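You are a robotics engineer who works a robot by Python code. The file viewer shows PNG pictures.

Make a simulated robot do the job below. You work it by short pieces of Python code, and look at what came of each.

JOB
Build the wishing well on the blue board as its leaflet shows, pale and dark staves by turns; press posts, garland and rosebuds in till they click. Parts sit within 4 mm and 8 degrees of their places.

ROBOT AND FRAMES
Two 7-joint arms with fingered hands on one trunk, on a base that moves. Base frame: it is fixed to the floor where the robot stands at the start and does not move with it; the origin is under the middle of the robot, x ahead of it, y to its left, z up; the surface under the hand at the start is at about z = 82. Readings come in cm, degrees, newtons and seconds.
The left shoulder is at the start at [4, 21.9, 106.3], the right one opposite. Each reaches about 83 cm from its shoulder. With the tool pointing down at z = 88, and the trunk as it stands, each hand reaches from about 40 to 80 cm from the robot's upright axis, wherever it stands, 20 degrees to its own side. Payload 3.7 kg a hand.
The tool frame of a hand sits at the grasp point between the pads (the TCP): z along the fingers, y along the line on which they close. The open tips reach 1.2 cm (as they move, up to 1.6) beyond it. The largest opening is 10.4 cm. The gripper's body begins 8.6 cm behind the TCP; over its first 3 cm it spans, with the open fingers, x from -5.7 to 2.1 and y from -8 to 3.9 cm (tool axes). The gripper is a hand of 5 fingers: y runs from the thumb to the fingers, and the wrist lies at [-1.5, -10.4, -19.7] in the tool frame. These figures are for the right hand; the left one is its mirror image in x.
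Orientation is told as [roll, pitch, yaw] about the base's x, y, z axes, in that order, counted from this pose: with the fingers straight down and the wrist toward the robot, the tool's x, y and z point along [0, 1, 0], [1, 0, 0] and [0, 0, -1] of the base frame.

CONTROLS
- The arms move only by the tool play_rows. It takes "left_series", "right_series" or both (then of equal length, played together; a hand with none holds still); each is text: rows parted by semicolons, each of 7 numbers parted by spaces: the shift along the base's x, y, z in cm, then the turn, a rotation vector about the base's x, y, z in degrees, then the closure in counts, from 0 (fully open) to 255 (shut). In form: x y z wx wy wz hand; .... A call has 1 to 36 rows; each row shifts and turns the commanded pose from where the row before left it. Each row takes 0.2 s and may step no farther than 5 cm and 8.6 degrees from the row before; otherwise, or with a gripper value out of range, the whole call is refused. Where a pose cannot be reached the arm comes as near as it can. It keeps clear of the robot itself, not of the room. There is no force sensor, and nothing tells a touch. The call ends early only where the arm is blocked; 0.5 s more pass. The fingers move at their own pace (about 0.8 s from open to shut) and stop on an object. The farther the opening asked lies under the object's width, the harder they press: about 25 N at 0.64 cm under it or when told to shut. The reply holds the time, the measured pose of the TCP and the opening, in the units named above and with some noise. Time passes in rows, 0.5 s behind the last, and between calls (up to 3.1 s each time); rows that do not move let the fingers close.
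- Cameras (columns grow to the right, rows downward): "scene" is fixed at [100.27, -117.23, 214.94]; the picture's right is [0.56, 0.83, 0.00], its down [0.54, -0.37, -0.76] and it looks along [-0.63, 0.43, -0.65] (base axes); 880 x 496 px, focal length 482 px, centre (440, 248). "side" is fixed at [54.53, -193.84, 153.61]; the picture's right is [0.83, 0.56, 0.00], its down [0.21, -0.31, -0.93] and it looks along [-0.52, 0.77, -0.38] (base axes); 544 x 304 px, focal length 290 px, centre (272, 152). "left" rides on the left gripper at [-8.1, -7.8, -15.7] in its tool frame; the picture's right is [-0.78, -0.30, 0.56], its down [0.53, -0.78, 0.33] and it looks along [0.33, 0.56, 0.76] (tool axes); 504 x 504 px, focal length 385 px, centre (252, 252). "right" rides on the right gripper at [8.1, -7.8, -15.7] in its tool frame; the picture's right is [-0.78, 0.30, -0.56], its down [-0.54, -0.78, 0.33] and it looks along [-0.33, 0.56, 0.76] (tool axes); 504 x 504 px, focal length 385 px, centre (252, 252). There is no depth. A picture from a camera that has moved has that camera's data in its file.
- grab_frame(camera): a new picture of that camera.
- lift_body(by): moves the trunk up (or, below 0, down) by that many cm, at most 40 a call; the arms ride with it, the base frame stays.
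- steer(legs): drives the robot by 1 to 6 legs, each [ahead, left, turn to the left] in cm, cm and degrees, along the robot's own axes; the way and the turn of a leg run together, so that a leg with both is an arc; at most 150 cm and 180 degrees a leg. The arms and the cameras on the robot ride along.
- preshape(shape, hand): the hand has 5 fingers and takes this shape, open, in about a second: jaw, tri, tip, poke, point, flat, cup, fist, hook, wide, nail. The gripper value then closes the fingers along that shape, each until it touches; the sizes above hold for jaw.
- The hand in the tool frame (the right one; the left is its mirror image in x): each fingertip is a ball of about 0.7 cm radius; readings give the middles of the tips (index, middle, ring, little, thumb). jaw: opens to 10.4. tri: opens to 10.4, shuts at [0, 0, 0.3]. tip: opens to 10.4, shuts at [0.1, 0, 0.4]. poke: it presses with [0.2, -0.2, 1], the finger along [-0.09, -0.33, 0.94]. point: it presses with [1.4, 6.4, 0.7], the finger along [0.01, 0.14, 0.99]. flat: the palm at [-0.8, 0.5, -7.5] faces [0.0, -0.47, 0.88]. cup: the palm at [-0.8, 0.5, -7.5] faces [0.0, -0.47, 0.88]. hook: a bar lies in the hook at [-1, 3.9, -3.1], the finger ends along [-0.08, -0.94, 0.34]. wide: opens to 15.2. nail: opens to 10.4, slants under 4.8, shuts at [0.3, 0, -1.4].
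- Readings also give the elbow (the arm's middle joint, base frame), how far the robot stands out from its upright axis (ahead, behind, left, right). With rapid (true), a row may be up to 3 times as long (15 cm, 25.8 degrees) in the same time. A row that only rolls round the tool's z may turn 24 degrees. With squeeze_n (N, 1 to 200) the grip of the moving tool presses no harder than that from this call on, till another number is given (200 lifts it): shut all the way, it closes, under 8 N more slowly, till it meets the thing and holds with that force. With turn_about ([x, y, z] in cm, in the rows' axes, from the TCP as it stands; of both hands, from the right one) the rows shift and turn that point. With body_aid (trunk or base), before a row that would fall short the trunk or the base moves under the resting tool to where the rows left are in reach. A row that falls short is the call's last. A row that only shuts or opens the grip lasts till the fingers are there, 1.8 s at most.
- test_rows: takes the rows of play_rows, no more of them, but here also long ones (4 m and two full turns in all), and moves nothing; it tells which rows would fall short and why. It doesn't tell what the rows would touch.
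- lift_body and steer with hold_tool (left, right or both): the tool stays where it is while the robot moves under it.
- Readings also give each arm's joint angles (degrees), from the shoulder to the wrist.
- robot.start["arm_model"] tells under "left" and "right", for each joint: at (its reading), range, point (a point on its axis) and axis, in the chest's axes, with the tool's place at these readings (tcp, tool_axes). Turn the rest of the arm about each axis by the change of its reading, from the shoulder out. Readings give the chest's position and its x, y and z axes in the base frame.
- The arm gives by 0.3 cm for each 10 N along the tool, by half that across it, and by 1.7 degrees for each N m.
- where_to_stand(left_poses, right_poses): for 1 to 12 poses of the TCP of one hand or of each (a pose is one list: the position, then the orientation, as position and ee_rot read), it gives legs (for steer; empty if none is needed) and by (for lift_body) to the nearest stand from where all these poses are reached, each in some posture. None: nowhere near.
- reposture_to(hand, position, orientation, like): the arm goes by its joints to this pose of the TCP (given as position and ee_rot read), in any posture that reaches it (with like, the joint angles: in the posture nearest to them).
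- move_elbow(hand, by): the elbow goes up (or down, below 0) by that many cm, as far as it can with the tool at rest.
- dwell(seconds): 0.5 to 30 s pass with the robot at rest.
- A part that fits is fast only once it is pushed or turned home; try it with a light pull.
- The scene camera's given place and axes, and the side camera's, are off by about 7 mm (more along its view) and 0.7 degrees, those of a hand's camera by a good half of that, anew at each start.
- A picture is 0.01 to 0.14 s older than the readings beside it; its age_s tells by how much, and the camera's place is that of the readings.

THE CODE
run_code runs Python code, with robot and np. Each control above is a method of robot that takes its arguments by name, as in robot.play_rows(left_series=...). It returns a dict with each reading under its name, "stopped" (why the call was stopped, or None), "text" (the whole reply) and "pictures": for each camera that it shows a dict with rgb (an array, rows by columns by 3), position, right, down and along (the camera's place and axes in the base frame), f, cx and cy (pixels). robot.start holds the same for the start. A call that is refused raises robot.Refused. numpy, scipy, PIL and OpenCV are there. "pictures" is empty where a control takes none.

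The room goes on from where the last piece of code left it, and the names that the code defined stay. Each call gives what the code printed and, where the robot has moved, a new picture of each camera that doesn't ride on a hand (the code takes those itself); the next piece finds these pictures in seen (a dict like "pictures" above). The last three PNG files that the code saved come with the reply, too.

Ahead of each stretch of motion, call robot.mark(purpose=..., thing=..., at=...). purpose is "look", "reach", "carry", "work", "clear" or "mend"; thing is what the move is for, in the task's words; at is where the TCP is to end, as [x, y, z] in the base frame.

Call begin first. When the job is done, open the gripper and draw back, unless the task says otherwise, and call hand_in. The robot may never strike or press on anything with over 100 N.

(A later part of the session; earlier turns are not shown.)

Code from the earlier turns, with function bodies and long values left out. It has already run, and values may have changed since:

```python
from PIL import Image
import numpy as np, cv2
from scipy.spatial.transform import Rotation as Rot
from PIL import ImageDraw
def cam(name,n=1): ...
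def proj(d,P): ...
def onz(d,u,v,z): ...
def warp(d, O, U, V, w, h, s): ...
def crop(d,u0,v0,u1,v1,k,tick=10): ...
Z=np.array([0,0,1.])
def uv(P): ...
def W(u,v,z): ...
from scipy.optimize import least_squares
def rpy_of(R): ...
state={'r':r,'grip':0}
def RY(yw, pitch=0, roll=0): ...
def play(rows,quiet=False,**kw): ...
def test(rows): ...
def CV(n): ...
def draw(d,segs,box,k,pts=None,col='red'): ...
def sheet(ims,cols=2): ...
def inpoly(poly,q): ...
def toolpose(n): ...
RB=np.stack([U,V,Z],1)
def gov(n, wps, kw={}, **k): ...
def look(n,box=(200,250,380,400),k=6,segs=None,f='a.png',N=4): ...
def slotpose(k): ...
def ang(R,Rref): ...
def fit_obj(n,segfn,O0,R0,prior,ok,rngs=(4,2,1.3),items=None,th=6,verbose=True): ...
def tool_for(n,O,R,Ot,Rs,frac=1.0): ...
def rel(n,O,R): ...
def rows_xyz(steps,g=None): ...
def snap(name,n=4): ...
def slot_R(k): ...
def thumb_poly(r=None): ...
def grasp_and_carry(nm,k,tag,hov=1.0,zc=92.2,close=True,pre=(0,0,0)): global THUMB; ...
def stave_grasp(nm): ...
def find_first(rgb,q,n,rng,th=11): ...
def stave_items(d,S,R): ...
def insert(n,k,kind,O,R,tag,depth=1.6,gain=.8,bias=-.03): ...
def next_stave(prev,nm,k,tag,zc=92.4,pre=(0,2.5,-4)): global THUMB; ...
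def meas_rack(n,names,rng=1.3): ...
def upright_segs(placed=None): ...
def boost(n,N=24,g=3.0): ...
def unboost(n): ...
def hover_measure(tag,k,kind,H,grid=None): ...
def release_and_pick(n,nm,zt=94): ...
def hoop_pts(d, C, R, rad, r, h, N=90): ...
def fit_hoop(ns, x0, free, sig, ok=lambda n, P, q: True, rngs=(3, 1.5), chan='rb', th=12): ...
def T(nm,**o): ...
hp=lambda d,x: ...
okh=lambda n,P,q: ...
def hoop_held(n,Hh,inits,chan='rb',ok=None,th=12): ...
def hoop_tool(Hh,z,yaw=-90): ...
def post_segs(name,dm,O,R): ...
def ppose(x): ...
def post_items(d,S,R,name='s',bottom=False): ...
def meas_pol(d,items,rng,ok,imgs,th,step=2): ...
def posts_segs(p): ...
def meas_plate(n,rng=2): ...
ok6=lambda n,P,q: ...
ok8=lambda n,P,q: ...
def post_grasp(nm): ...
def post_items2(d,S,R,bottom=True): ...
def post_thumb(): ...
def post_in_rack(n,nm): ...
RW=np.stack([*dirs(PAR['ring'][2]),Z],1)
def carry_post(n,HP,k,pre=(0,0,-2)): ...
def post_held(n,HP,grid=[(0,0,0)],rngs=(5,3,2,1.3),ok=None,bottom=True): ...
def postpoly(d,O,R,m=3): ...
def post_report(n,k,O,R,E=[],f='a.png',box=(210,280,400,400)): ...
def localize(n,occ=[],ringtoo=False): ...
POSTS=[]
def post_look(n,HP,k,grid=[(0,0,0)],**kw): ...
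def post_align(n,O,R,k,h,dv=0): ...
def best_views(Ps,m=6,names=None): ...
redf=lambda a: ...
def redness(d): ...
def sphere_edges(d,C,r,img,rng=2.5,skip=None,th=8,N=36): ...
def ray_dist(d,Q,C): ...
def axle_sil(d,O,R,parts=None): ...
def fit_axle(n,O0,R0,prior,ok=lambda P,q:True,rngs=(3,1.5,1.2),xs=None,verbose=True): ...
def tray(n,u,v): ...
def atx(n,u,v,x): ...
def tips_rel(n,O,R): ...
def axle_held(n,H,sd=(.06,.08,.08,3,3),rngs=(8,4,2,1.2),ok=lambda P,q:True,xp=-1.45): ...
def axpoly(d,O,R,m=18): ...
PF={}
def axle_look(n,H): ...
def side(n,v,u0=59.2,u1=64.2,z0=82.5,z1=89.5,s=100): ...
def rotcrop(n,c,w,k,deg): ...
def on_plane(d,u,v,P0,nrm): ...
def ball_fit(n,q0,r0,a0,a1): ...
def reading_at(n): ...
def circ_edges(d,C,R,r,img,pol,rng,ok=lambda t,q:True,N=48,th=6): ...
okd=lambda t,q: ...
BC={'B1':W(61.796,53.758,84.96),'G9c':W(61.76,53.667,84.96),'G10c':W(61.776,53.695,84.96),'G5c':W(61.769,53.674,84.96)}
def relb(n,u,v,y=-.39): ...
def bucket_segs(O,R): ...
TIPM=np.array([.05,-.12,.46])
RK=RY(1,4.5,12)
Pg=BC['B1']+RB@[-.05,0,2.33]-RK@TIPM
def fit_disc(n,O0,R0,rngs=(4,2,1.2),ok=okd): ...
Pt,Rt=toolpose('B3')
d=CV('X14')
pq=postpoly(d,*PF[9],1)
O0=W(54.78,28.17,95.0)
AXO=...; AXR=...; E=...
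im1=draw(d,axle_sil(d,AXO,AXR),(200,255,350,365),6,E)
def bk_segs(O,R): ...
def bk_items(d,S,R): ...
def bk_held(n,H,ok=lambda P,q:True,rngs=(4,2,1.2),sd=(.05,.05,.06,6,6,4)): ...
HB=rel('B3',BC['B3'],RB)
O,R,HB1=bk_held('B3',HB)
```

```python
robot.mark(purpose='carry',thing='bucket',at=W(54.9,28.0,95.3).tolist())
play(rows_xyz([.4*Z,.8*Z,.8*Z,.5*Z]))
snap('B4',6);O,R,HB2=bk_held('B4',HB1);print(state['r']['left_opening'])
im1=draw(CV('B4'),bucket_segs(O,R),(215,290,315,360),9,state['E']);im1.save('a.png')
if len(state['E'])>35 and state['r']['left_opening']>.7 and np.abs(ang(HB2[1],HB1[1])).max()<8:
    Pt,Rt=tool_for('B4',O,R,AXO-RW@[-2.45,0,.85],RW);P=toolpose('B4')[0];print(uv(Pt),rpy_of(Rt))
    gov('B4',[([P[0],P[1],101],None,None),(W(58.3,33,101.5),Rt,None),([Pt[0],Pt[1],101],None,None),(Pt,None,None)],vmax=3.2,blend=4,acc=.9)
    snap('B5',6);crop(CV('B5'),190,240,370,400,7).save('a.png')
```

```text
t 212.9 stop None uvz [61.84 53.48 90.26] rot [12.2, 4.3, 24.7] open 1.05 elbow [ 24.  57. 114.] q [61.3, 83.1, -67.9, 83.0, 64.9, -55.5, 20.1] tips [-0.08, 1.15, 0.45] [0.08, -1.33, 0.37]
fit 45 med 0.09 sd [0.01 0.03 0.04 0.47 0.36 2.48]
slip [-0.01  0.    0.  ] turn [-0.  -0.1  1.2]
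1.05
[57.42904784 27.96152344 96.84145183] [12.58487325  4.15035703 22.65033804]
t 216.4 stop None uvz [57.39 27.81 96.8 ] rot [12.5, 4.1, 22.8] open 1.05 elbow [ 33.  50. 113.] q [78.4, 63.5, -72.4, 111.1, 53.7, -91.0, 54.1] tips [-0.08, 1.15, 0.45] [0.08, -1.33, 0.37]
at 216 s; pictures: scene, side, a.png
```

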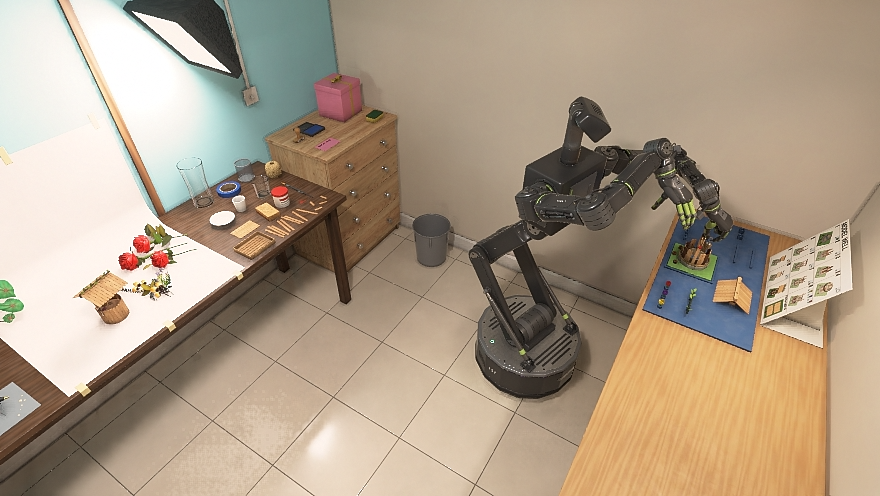

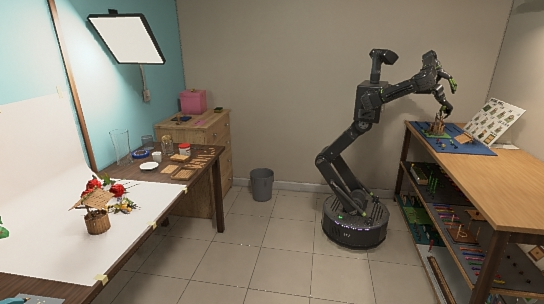

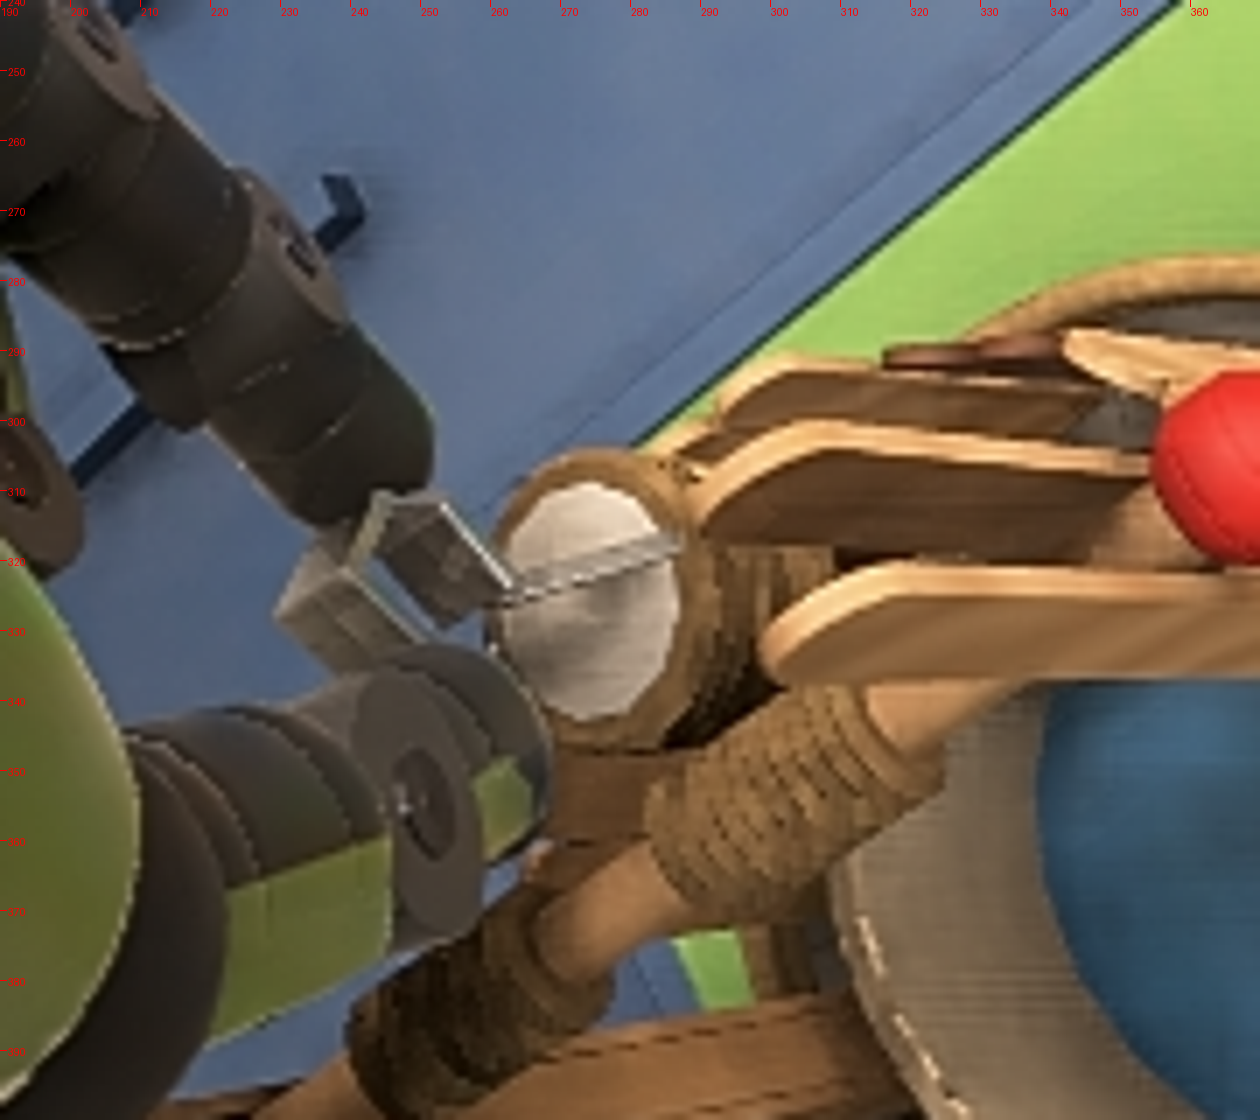

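```python
def bkpoly(d,O,R,m=3):
    q=proj(d,np.array([O+R@[1.25*np.cos(a),1.25*np.sin(a),z] for a in np.arange(12)*np.pi/6 for z in(-2,.2)]+[O+R@[x,y,3] for x in(-.7,.7) for y in(-.4,.4)]));q=np.concatenate([q+o for o in ([m,0],[-m,0],[0,m],[0,-m])]);return cv2.convexHull(q.astype(np.float32))[:,0].tolist()
def bk_look(n,H,new=True):
    if new: snap(n,6)
    d=CV(n);Pt,Rt=toolpose(n)
    localize(n,[axpoly(d,AXO,AXR),bkpoly(d,Pt+Rt@H[0],Rt@H[1])]+[postpoly(d,slotpose(j)[0]-1.7*Z,RW,5) for j in POSTS]);d=CV(n);pq=postpoly(d,*PF[9],2);ap=axpoly(d,AXO,AXR,13);tp=thumb_poly()
    O,R,H2=bk_held(n,H,ok=lambda P,q:not inpoly(pq,q) and not inpoly(ap,q),rngs=(2,1.2),sd=(.05,.05,.06,3,3,1.5));E=state['E']
    Oa,Ra,Ea=fit_axle(n,AXO,AXR,lambda O,R:np.r_[RW.T@(O-AXO)/[.05,.08,.05],ang(R,AXR)[[0,2]]/[.2,.3]],ok=lambda P,q:not inpoly(pq,q) and not inpoly(tp,q),rngs=(3,2,1.2),xs=[(-5.2,-3.0,.3,1),(-2.6,-.9,.54,.5),(-.6,.5,.3,1),(.9,2.6,.54,.5),(3,4,.3,1)])
    print('axle',uv(Oa).round(2),'rod in bucket frame',(R.T@(Oa-O)).round(2),'by stored',(R.T@(AXO-O)).round(2),'angles',ang(R,RW).round(1),'tool',uv(toolpose(n)[0]).round(2))
    draw(d,bucket_segs(O,R)+axle_sil(d,Oa,Ra),(205,270,390,400),7.5,E+Ea).save('a.png');return O,R,H2,Oa
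O,R,HB3,Oa=bk_look('B5',HB1,False)
```

```text
vp [-0.01   0.109  0.021  0.012  0.003 -0.001] 74
fit 31 med 0.14 sd [0.01 0.04 0.04 0.62 0.37 1.43]
slip [-0.01  0.01 -0.  ] turn [-0.4 -0.3 -0.6]
fit 50 med 0.013 bias rod 0.003 knob 0.002 sd [0.01 0.03 0.05 0.19 0.11]
axle [54.82 28.15 95.01] rod in bucket frame [-2.43  0.05  0.88] by stored [-2.42  0.04  0.88] angles [-0.5 -0.1 -1.5] tool [57.4  27.86 96.82]
at 216 s; pictures: a.png
```

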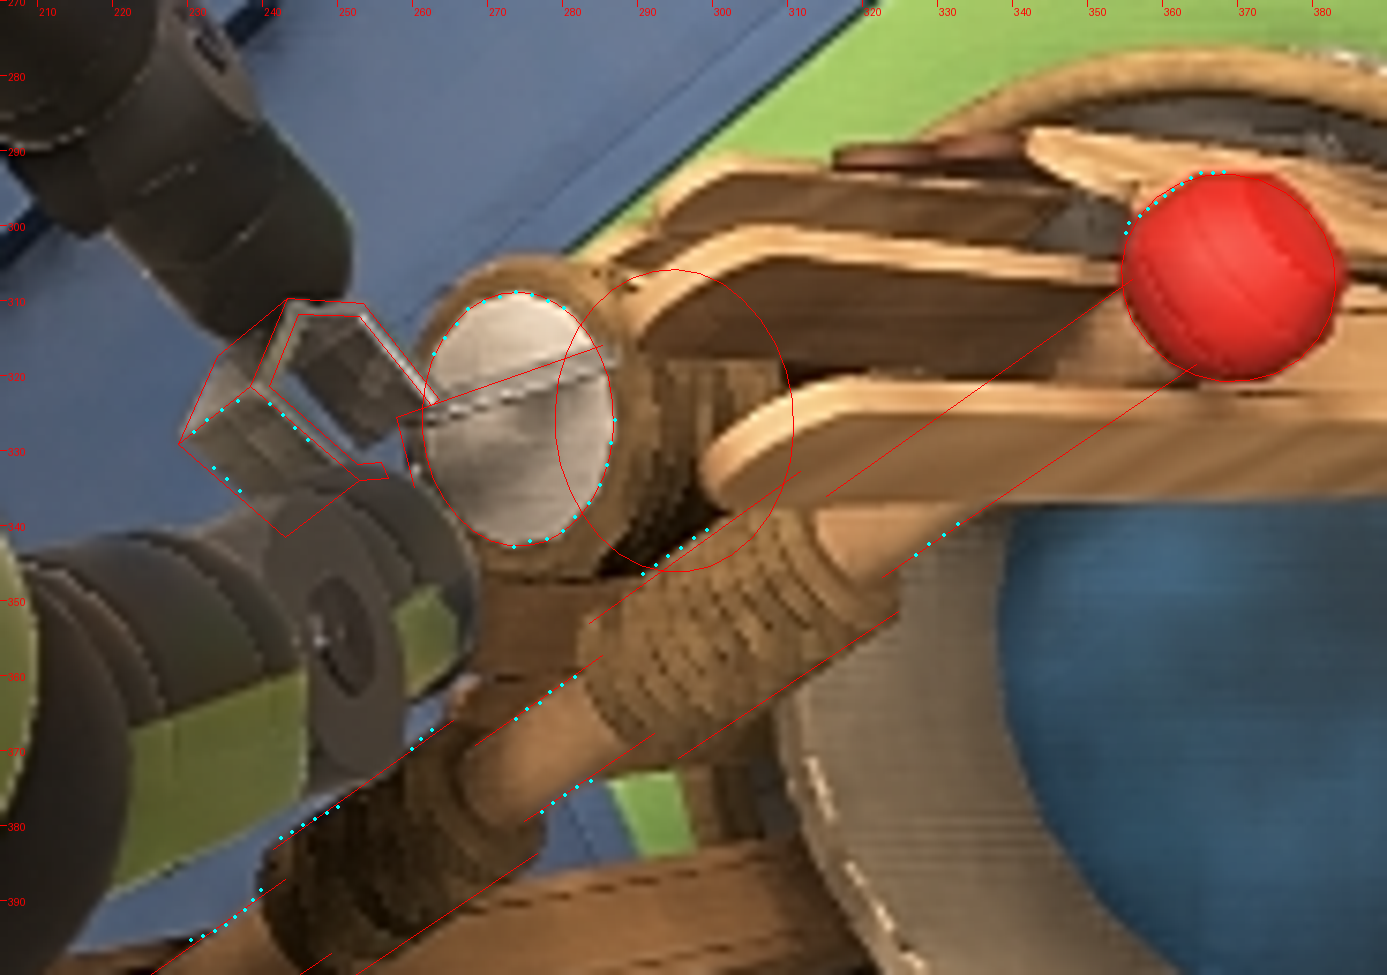

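```python
def hook_rows(start,pts,yaw=0):
    rows=[];p=np.array(start,float)
    for q in pts:
        q=np.array(q,float);rows.append(np.r_[-RW@(q-p),0,0,yaw/len(pts),state['grip']]);p=q
    return rows
robot.mark(purpose='work',thing='bucket',at=W(54.95,27.93,95.3).tolist())
play(hook_rows(RW.T@(Oa-O),[(-2.05,.03,.9),(-1.5,0,.93),(-1.05,0,1.07),(-.75,0,1.29)],1.3))
O,R,HB4,Oa=bk_look('B6',HB3)
```

```text
t 217.5 stop None uvz [55.77 28.22 96.57] rot [12.7, 4.5, 23.9] open 1.05 elbow [ 33.  51. 113.] q [77.7, 64.8, -72.4, 114.6, 53.6, -92.7, 56.8] tips [-0.08, 1.15, 0.45] [0.08, -1.33, 0.37]
vp [ 0.059 -0.078 -0.037 -0.009 -0.009  0.015] 89
fit 24 med 0.17 sd [0.01 0.04 0.04 0.63 0.41 1.42]
slip [-0.01 -0.02 -0.03] turn [ 0.8 -0.4 -0.3]
fit 28 med 0.01 bias rod 0.002 knob -0.001 sd [0.02 0.03 0.04 0.19 0.18]
axle [54.85 28.07 95.01] rod in bucket frame [-0.79 -0.18  1.25] by stored [-0.81 -0.11  1.25] angles [ 0.7 -0.2 -0.9] tool [55.81 28.05 96.48]
at 218 s; pictures: scene, side, a.png
```

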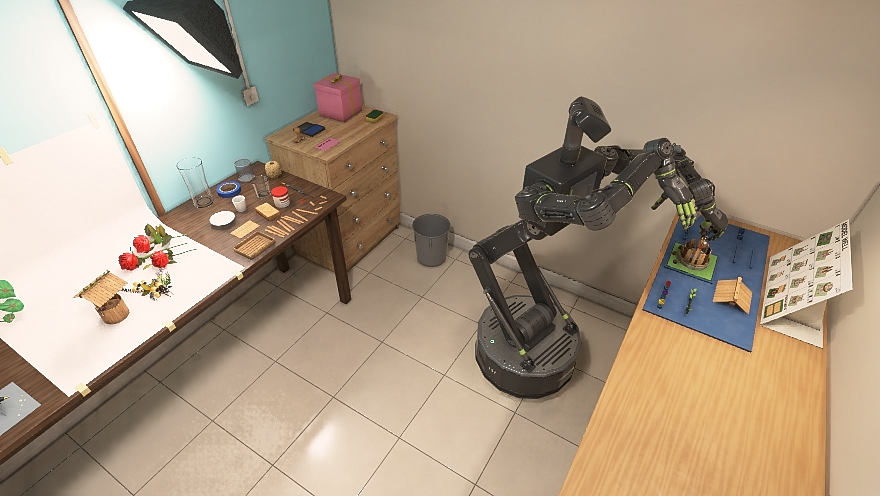

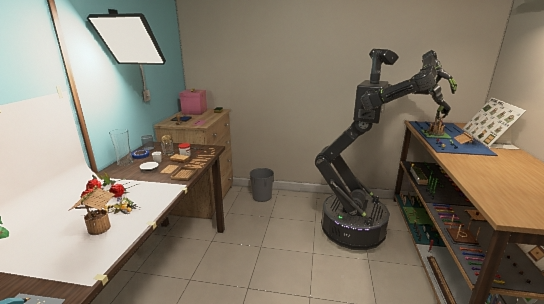

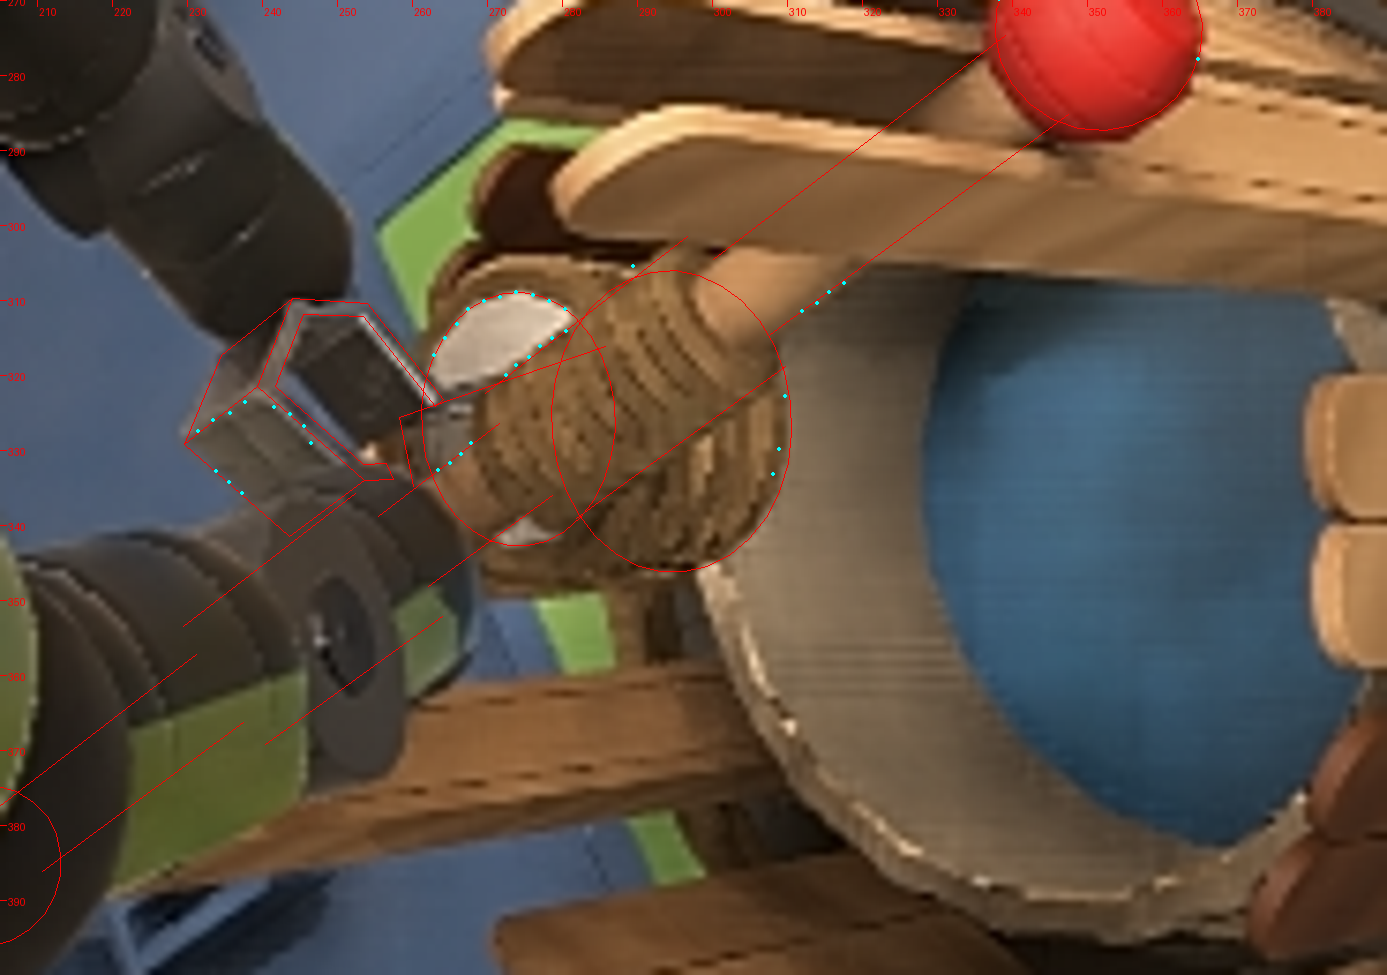

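```python
play(hook_rows([-.80,-.12,1.25],[(-.6,-.04,1.43),(-.4,0,1.61),(-.2,0,1.79),(-.03,0,2.02),(0,0,2.3)]))
O,R,HB5,Oa=bk_look('B7',HB3)
crop(CV('B7'),205,265,350,385,9).save('b.png')
```

```text
t 218.8 stop None uvz [54.9  27.98 95.44] rot [12.7, 4.5, 23.9] open 0.87 elbow [ 33.  51. 113.] q [76.3, 65.3, -72.9, 116.5, 52.5, -92.3, 58.6] tips [-0.08, 1.15, 0.45] [-0.1, -1.35, 0.41]
vp [ 0.068 -0.027 -0.037 -0.001 -0.003  0.002] 92
fit 23 med 0.09 sd [0.02 0.04 0.05 0.89 0.92 1.5 ]
slip [ 0.01 -0.01 -0.  ] turn [-0.2 -2.  -0. ]
fit 40 med 0.023 bias rod -0.017 knob -0.006 sd [0.02 0.03 0.04 0.19 0.18]
axle [54.88 28.07 95.02] rod in bucket frame [0.03 0.01 2.28] by stored [-0.02  0.07  2.27] angles [-0.4 -1.8 -0.5] tool [55.   27.87 95.43]
at 219 s; pictures: scene, side, a.png, b.png
```

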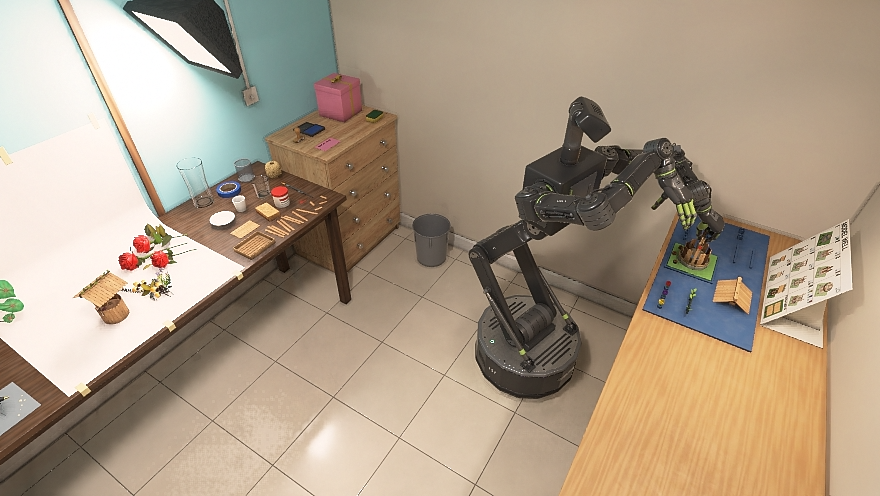

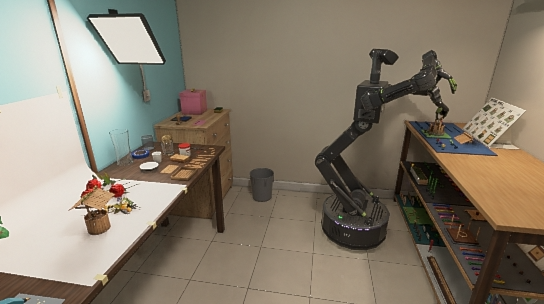

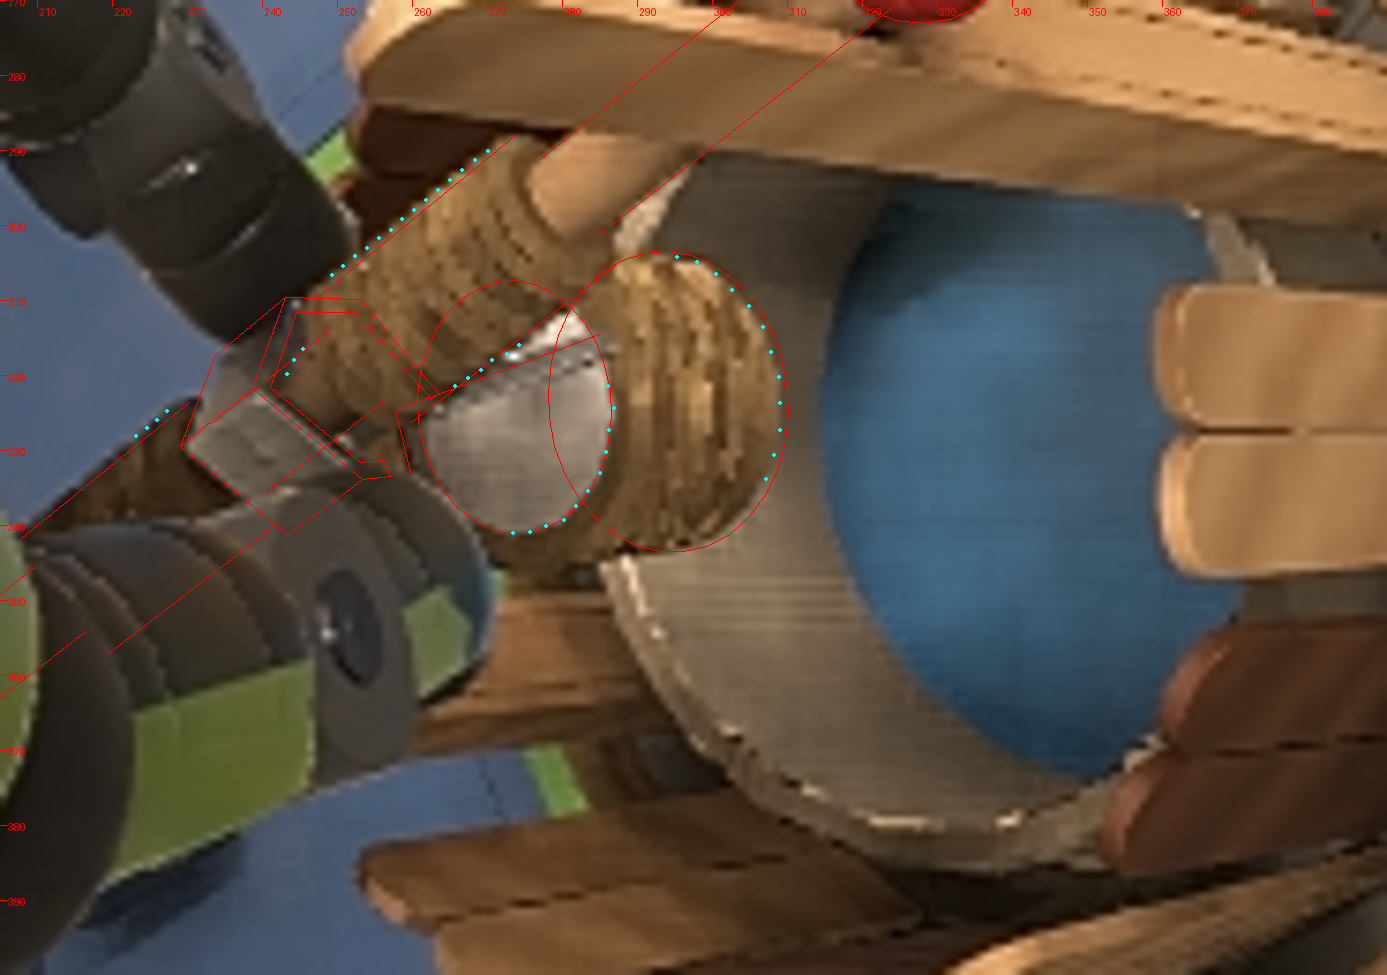

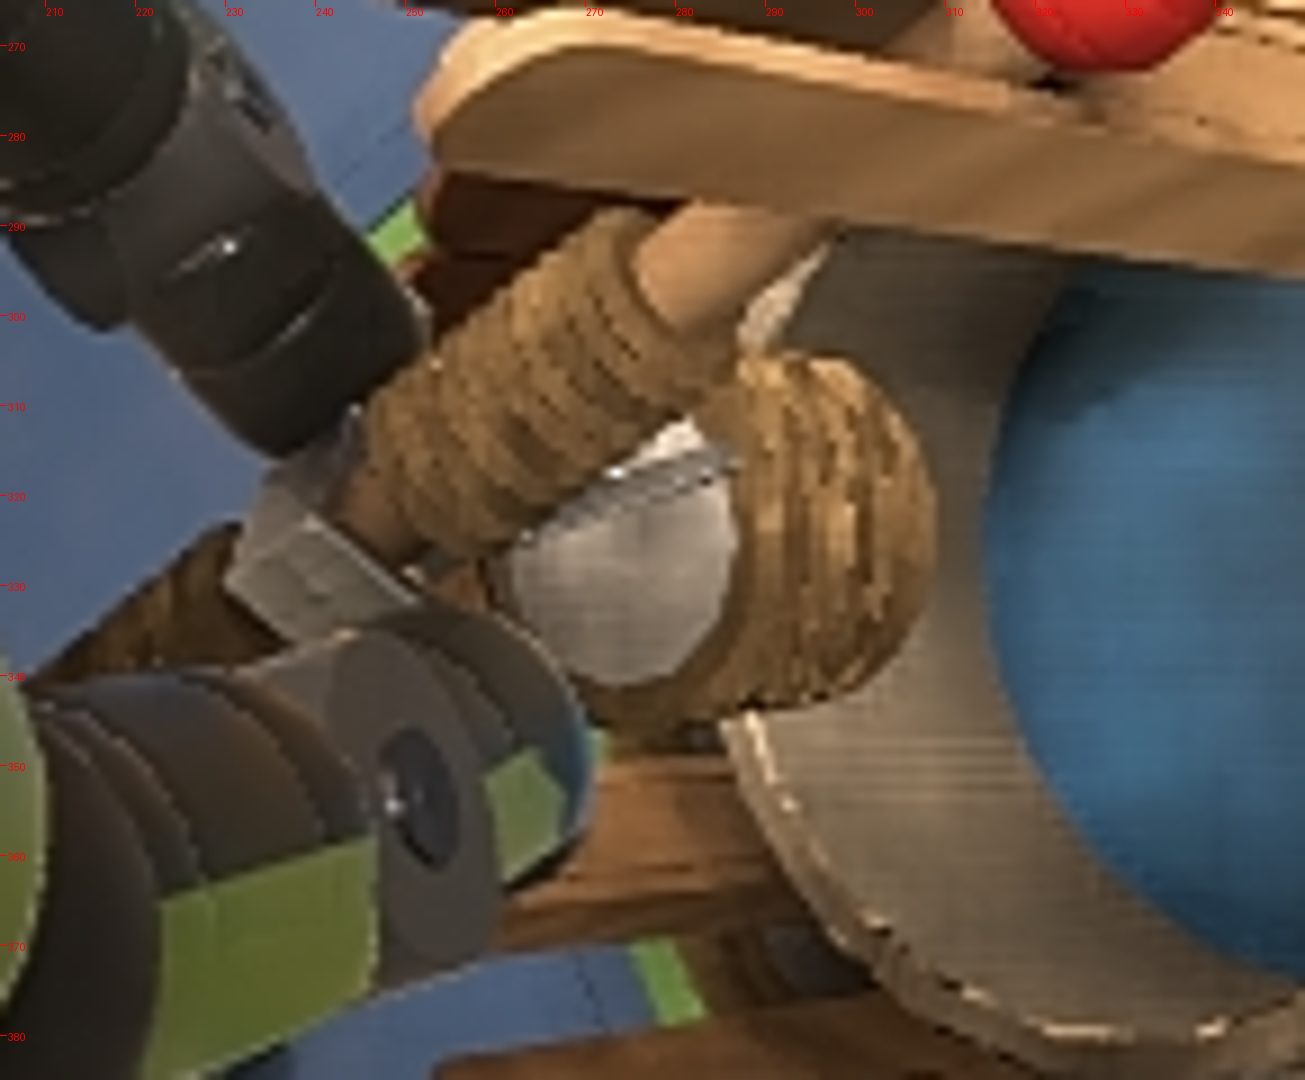

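```python
for v in (10.5,5,-.5): print(v,best_views([W(49,v,83),W(49,v,88)],m=12)[:12])
dr_=cam('right',8);RC=dr_
q=proj(dr_,np.array([W(49,v,85) for v in (10.5,5,-.5)]));print(q)
crop(dr_,0,0,504,504,2.4,50).save('a.png')
sheet([crop(CV(n),252,100,504,504,1.9,50) for n in ['H3','H4','K4']],3).save('b.png')
```

```text
10.5 [(26.6, 'I4', [453.0, 128.0]), (28.5, 'H4', [461.0, 152.0]), (32.6, 'I3', [391.0, 50.0]), (34.0, 'H3b', [398.0, 68.0]), (34.4, 'H3', [396.0, 70.0]), (37.6, 'K5', [256.0, 86.0]), (40.2, 'K4', [280.0, 115.0]), (40.3, 'K6', [314.0, 83.0])]
5 [(30.2, 'I4', [458.0, 55.0]), (32.0, 'H4', [465.0, 84.0]), (42.5, 'K5', [243.0, 60.0]), (44.6, 'K6', [301.0, 49.0]), (44.8, 'K4', [265.0, 88.0])]
-0.5 [(47.6, 'K5', [232.0, 39.0]), (49.6, 'K4', [253.0, 66.0])]
[[-23.54766886 294.8217219 ]
 [ 30.50879696 306.19744165]
 [ 78.71044012 316.34106416]]
at 219 s; pictures: a.png, b.png
```

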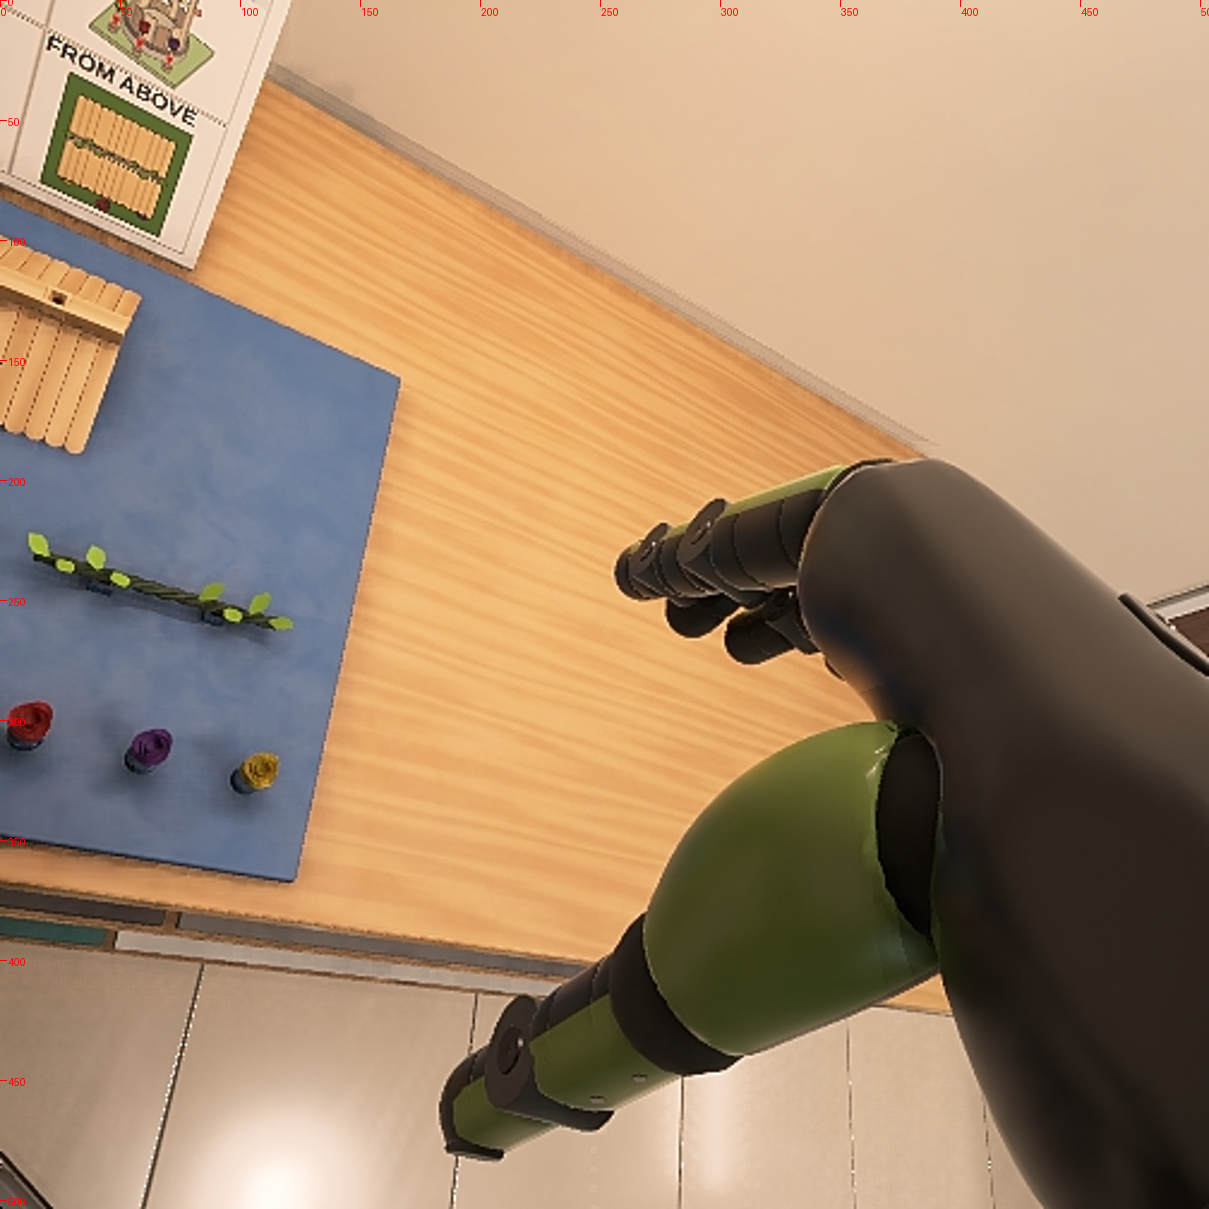

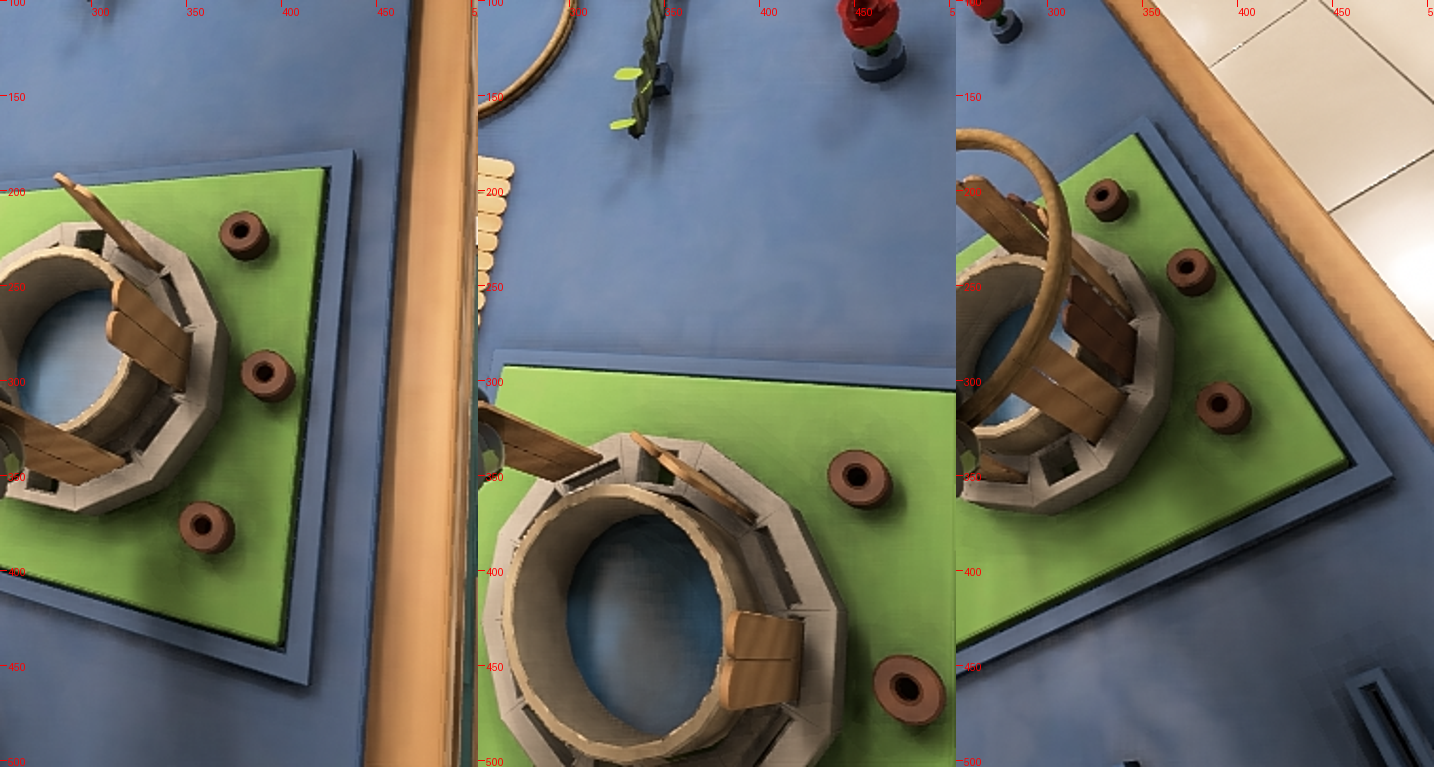

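```python
for q in [(12.5,300),(63,311),(108.5,321)]: print(uv(onz(RC,*q,86.3)).round(2))
ims=[crop(CV('I4'),410,0,490,130,5.5),crop(CV('H4'),415,10,495,150,5),crop(CV('H3'),350,0,430,80,5.5),crop(CV('K4'),225,35,305,135,5.5),crop(CV('K6'),260,0,340,110,5.5),crop(CV('K5'),205,10,285,110,5.5)]
sheet(ims,3).save('a.png')
```

```text
[48.95  6.99 86.3 ]
[48.92  1.57 86.3 ]
[48.88 -3.9  86.3 ]
at 219 s; pictures: a.png
```

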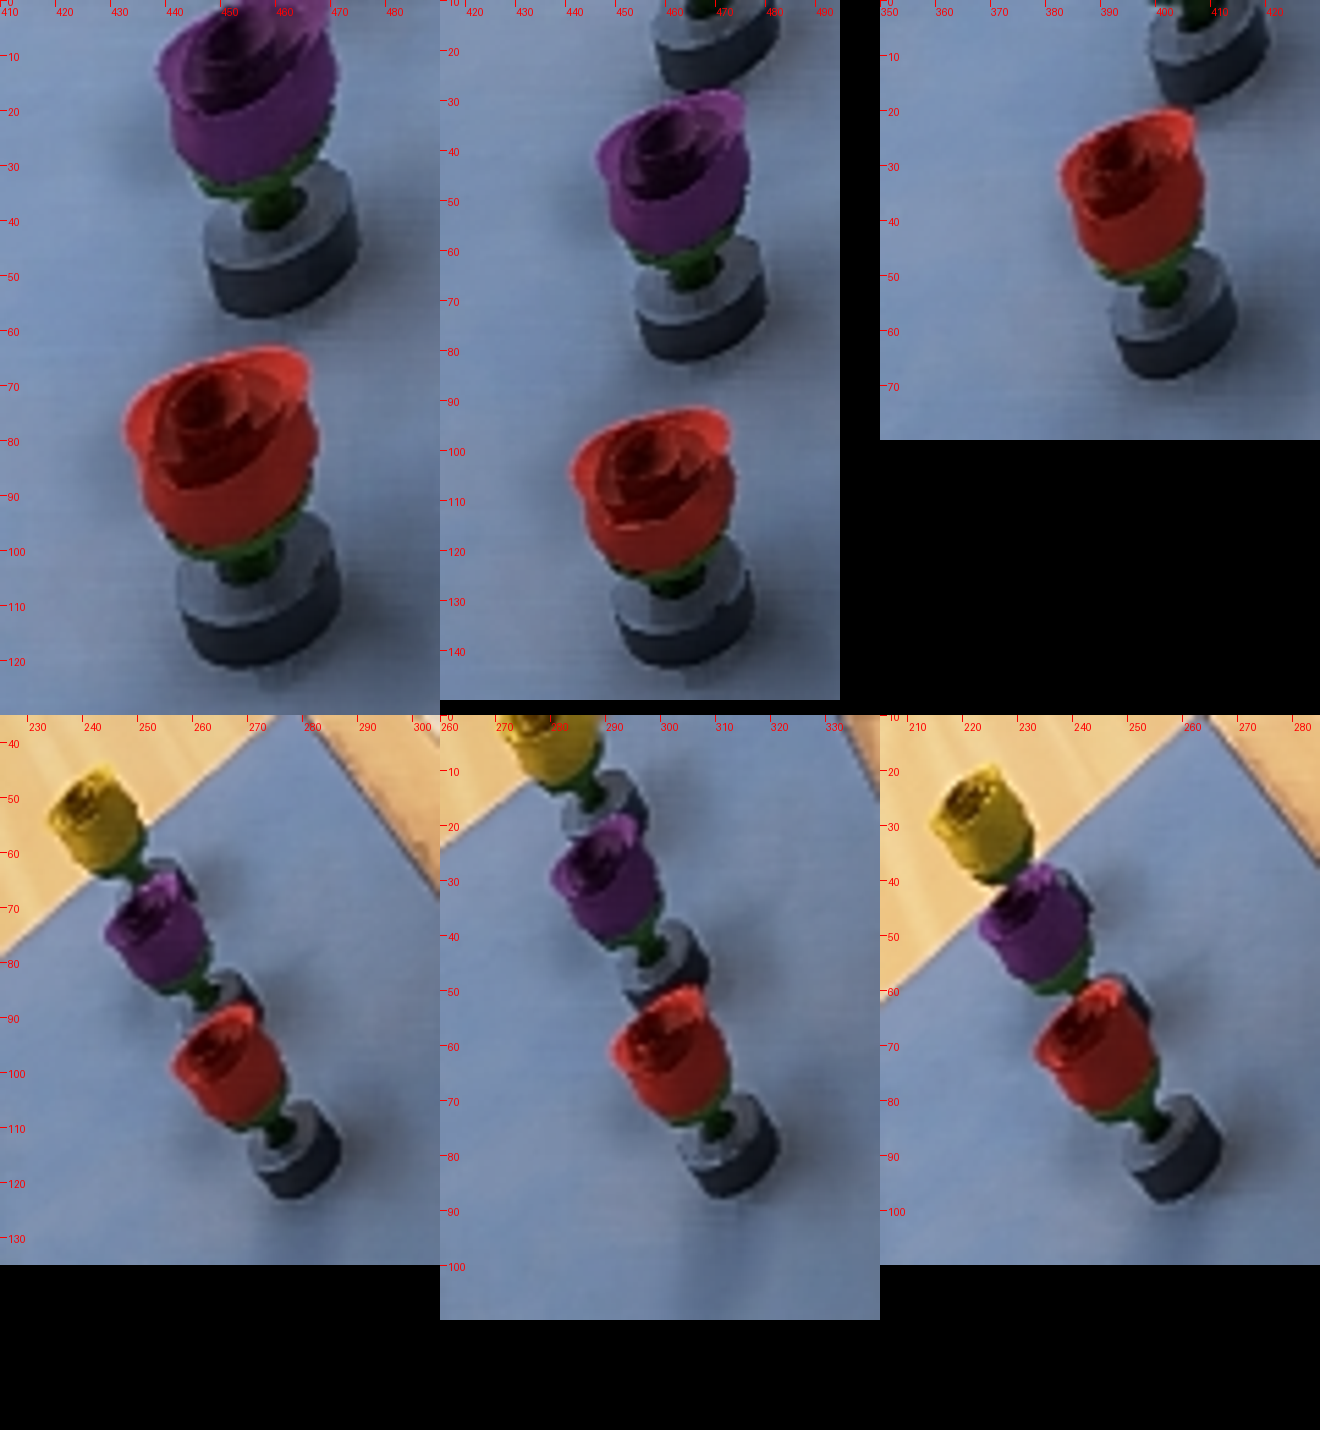

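```python
Sr=T('red stem',I4=(455.5,103),H4=(462,126.5),H3=(401.5,52.5),K4=(276,111),K6=(310,74.5),K5=(255,84.5))
Sp=T('purple stem',I4=(460,38),H4=(466,64.5),K4=(262,86),K6=(298,43))
Tr=T('red top',I4=(447,74),H4=(455,102),H3=(394.5,29),K4=(263,95.5),K6=(299,58),K5=(240,66))
print('yellow',uv(onz(CV('K6'),287.5,15,Sr[2])))
def sidev(n,C,w=3.2,z0=82.2,z1=88,s=110):
    d=CV(n);v=C-d['position'];v[2]=0;v/=np.linalg.norm(v);a=np.cross(v,Z)
    im=Image.fromarray(warp(d,np.r_[C[:2],z1]-a*w/2,a,-Z,w,z1-z0,s));dr=ImageDraw.Draw(im)
    for z in np.arange(np.ceil(z0),z1):
        dr.text((2,(z1-z)*s-5),f'{z:g}',fill='red')
        for x in (-1,0,1): A,B=(x+w/2)*s,(z1-z)*s;dr.line([(A-3,B),(A+3,B)],fill='white');dr.line([(A,B-3),(A,B+3)],fill='white')
    dr.text((20,im.size[1]-20),n+' el %.0f'%np.degrees(np.arcsin((d['position'][2]-85)/np.linalg.norm(C-d['position']))));return im
sheet([sidev(n,Sr) for n in ['I4','H3','K5','K6']]+[sidev(n,Sp) for n in ['I4','H4','K5','K6']],4).save('a.png')
```

```text
red stem [49.31  7.19 84.02] [[-0.6, -0.6], [0.0, -0.1], [0.1, 0.6], [0.1, -0.1], [0.3, 0.3], [-0.3, -0.2]]
purple stem [49.31  1.77 84.12] [[-0.8, -0.1], [-0.4, 0.2], [0.5, -0.0], [0.2, -0.3]]
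red top [49.41  6.85 86.23] [[0.2, 0.3], [0.3, -0.3], [-0.5, -0.1], [0.3, -0.1], [-0.1, -0.1], [-0.0, 0.2]]
yellow [49.35845776 -3.84299682 84.02297321]
at 219 s; pictures: a.png
```

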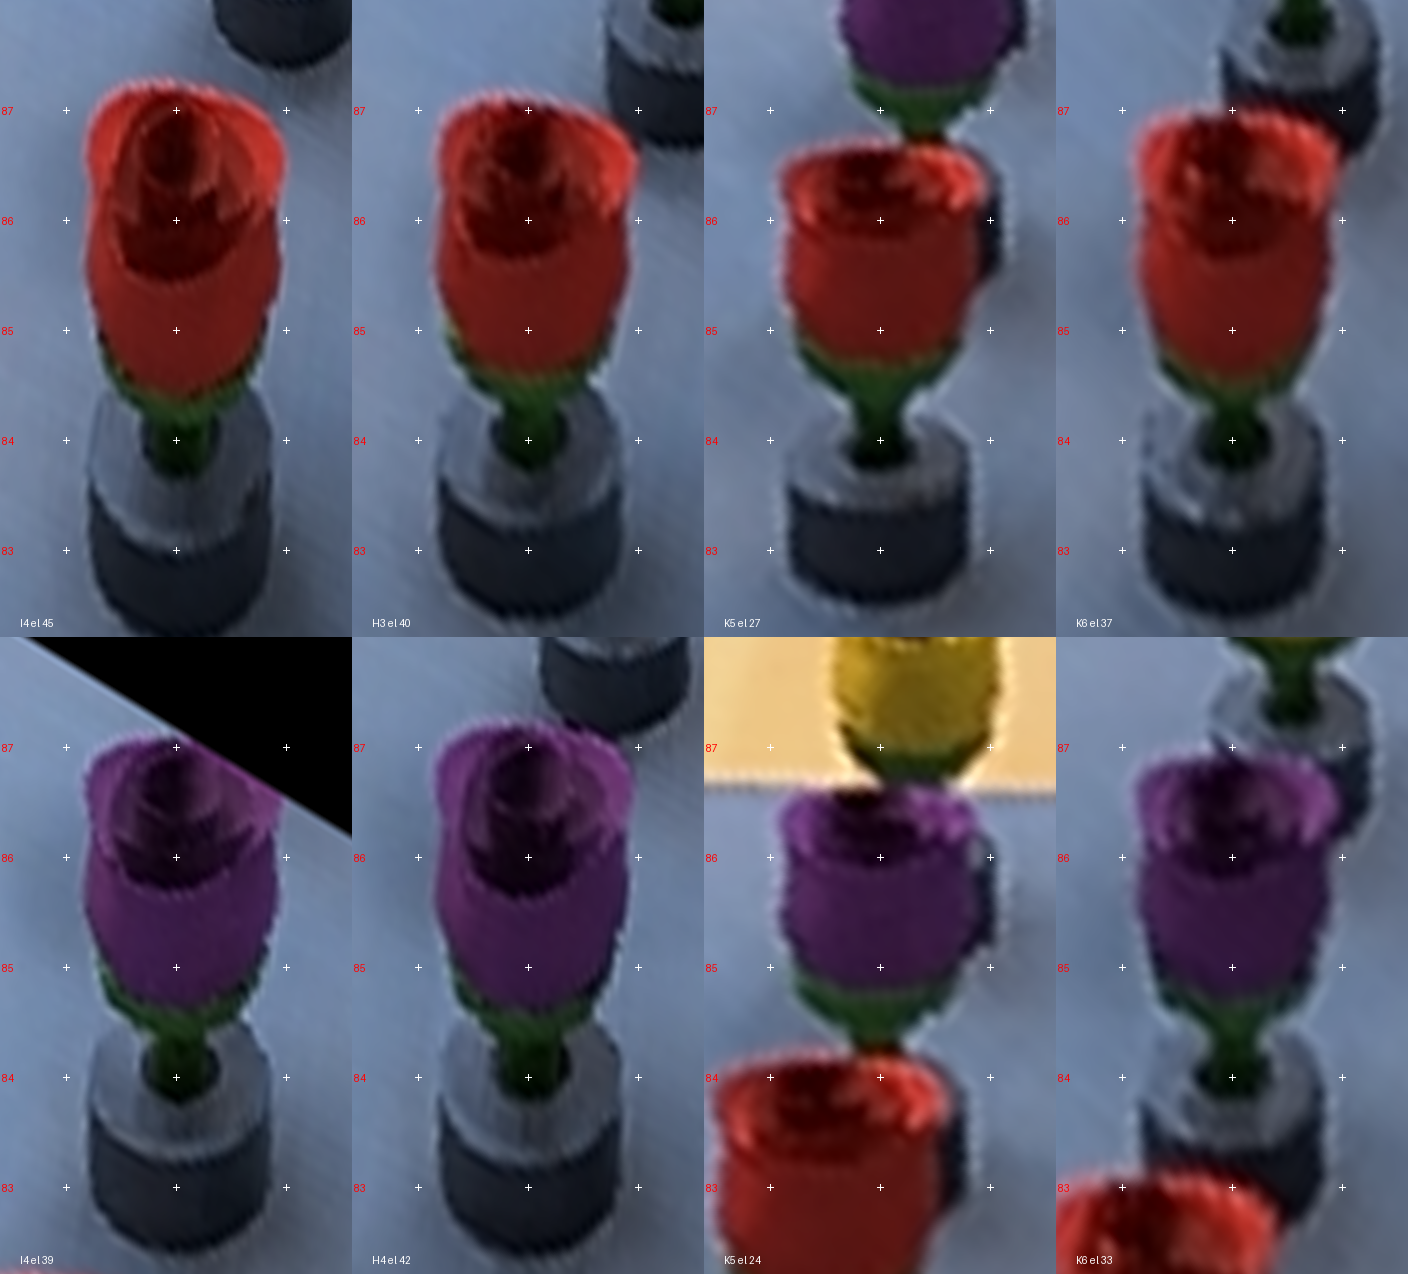

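```python
BUD={'red':W(49.33,7.1,82.9),'purple':W(49.33,1.6,82.9),'yellow':W(49.33,-3.9,82.9)}
POT={'yellow':W(48.92,33.21,84.95),'red':W(47.56,28.05,84.95),'purple':W(48.98,22.84,84.95)}
RBUD={'red':RY(-72,-3,25),'purple':RY(-48,-3,25),'yellow':RY(35,-3,0)}
print('index DIP/PIP',[atx('B1',227,264,x) for x in(-.8,-1.1)],[atx('X7',197,238,x) for x in(-1.1,-1.4)])
P0,R0_=toolpose('B7')
def one(P,R,P0,R0): return np.r_[P-P0,np.degrees(Rot.from_matrix(R@R0.T).as_rotvec()),200]
seq=[(P0+7*Z,R0_)]
for k in ['red','purple','yellow']:
    seq+=[(BUD[k]+7*Z,RBUD[k]),(BUD[k]+3.2*Z,RBUD[k]),(BUD[k]+8*Z,RBUD[k]),(POT[k]+6*Z,RBUD[k]),(POT[k]+1.9*Z,RBUD[k]),(POT[k]+6*Z,RBUD[k])]
rows=[];p,r_=P0,R0_
for P,R in seq: rows.append(one(P,R,p,r_));p,r_=P,R
print(test(rows))
```

```text
index DIP/PIP [array([-0.8 ,  2.71, -0.97]), array([-1.1 ,  2.29, -1.53])] [array([-1.1 ,  3.05, -3.54]), array([-1.4 ,  2.61, -4.03])]
every row is in reach
left fingertips at the last pose, as now bent (base frame): [[31.8, 51.3, 90.6], [30.1, 50.2, 96.1], [28.4, 50.8, 96.9], [27.3, 51.3, 97.4], [30.4, 49.1, 90.4]]
at 219 s; pictures: scene, side
```

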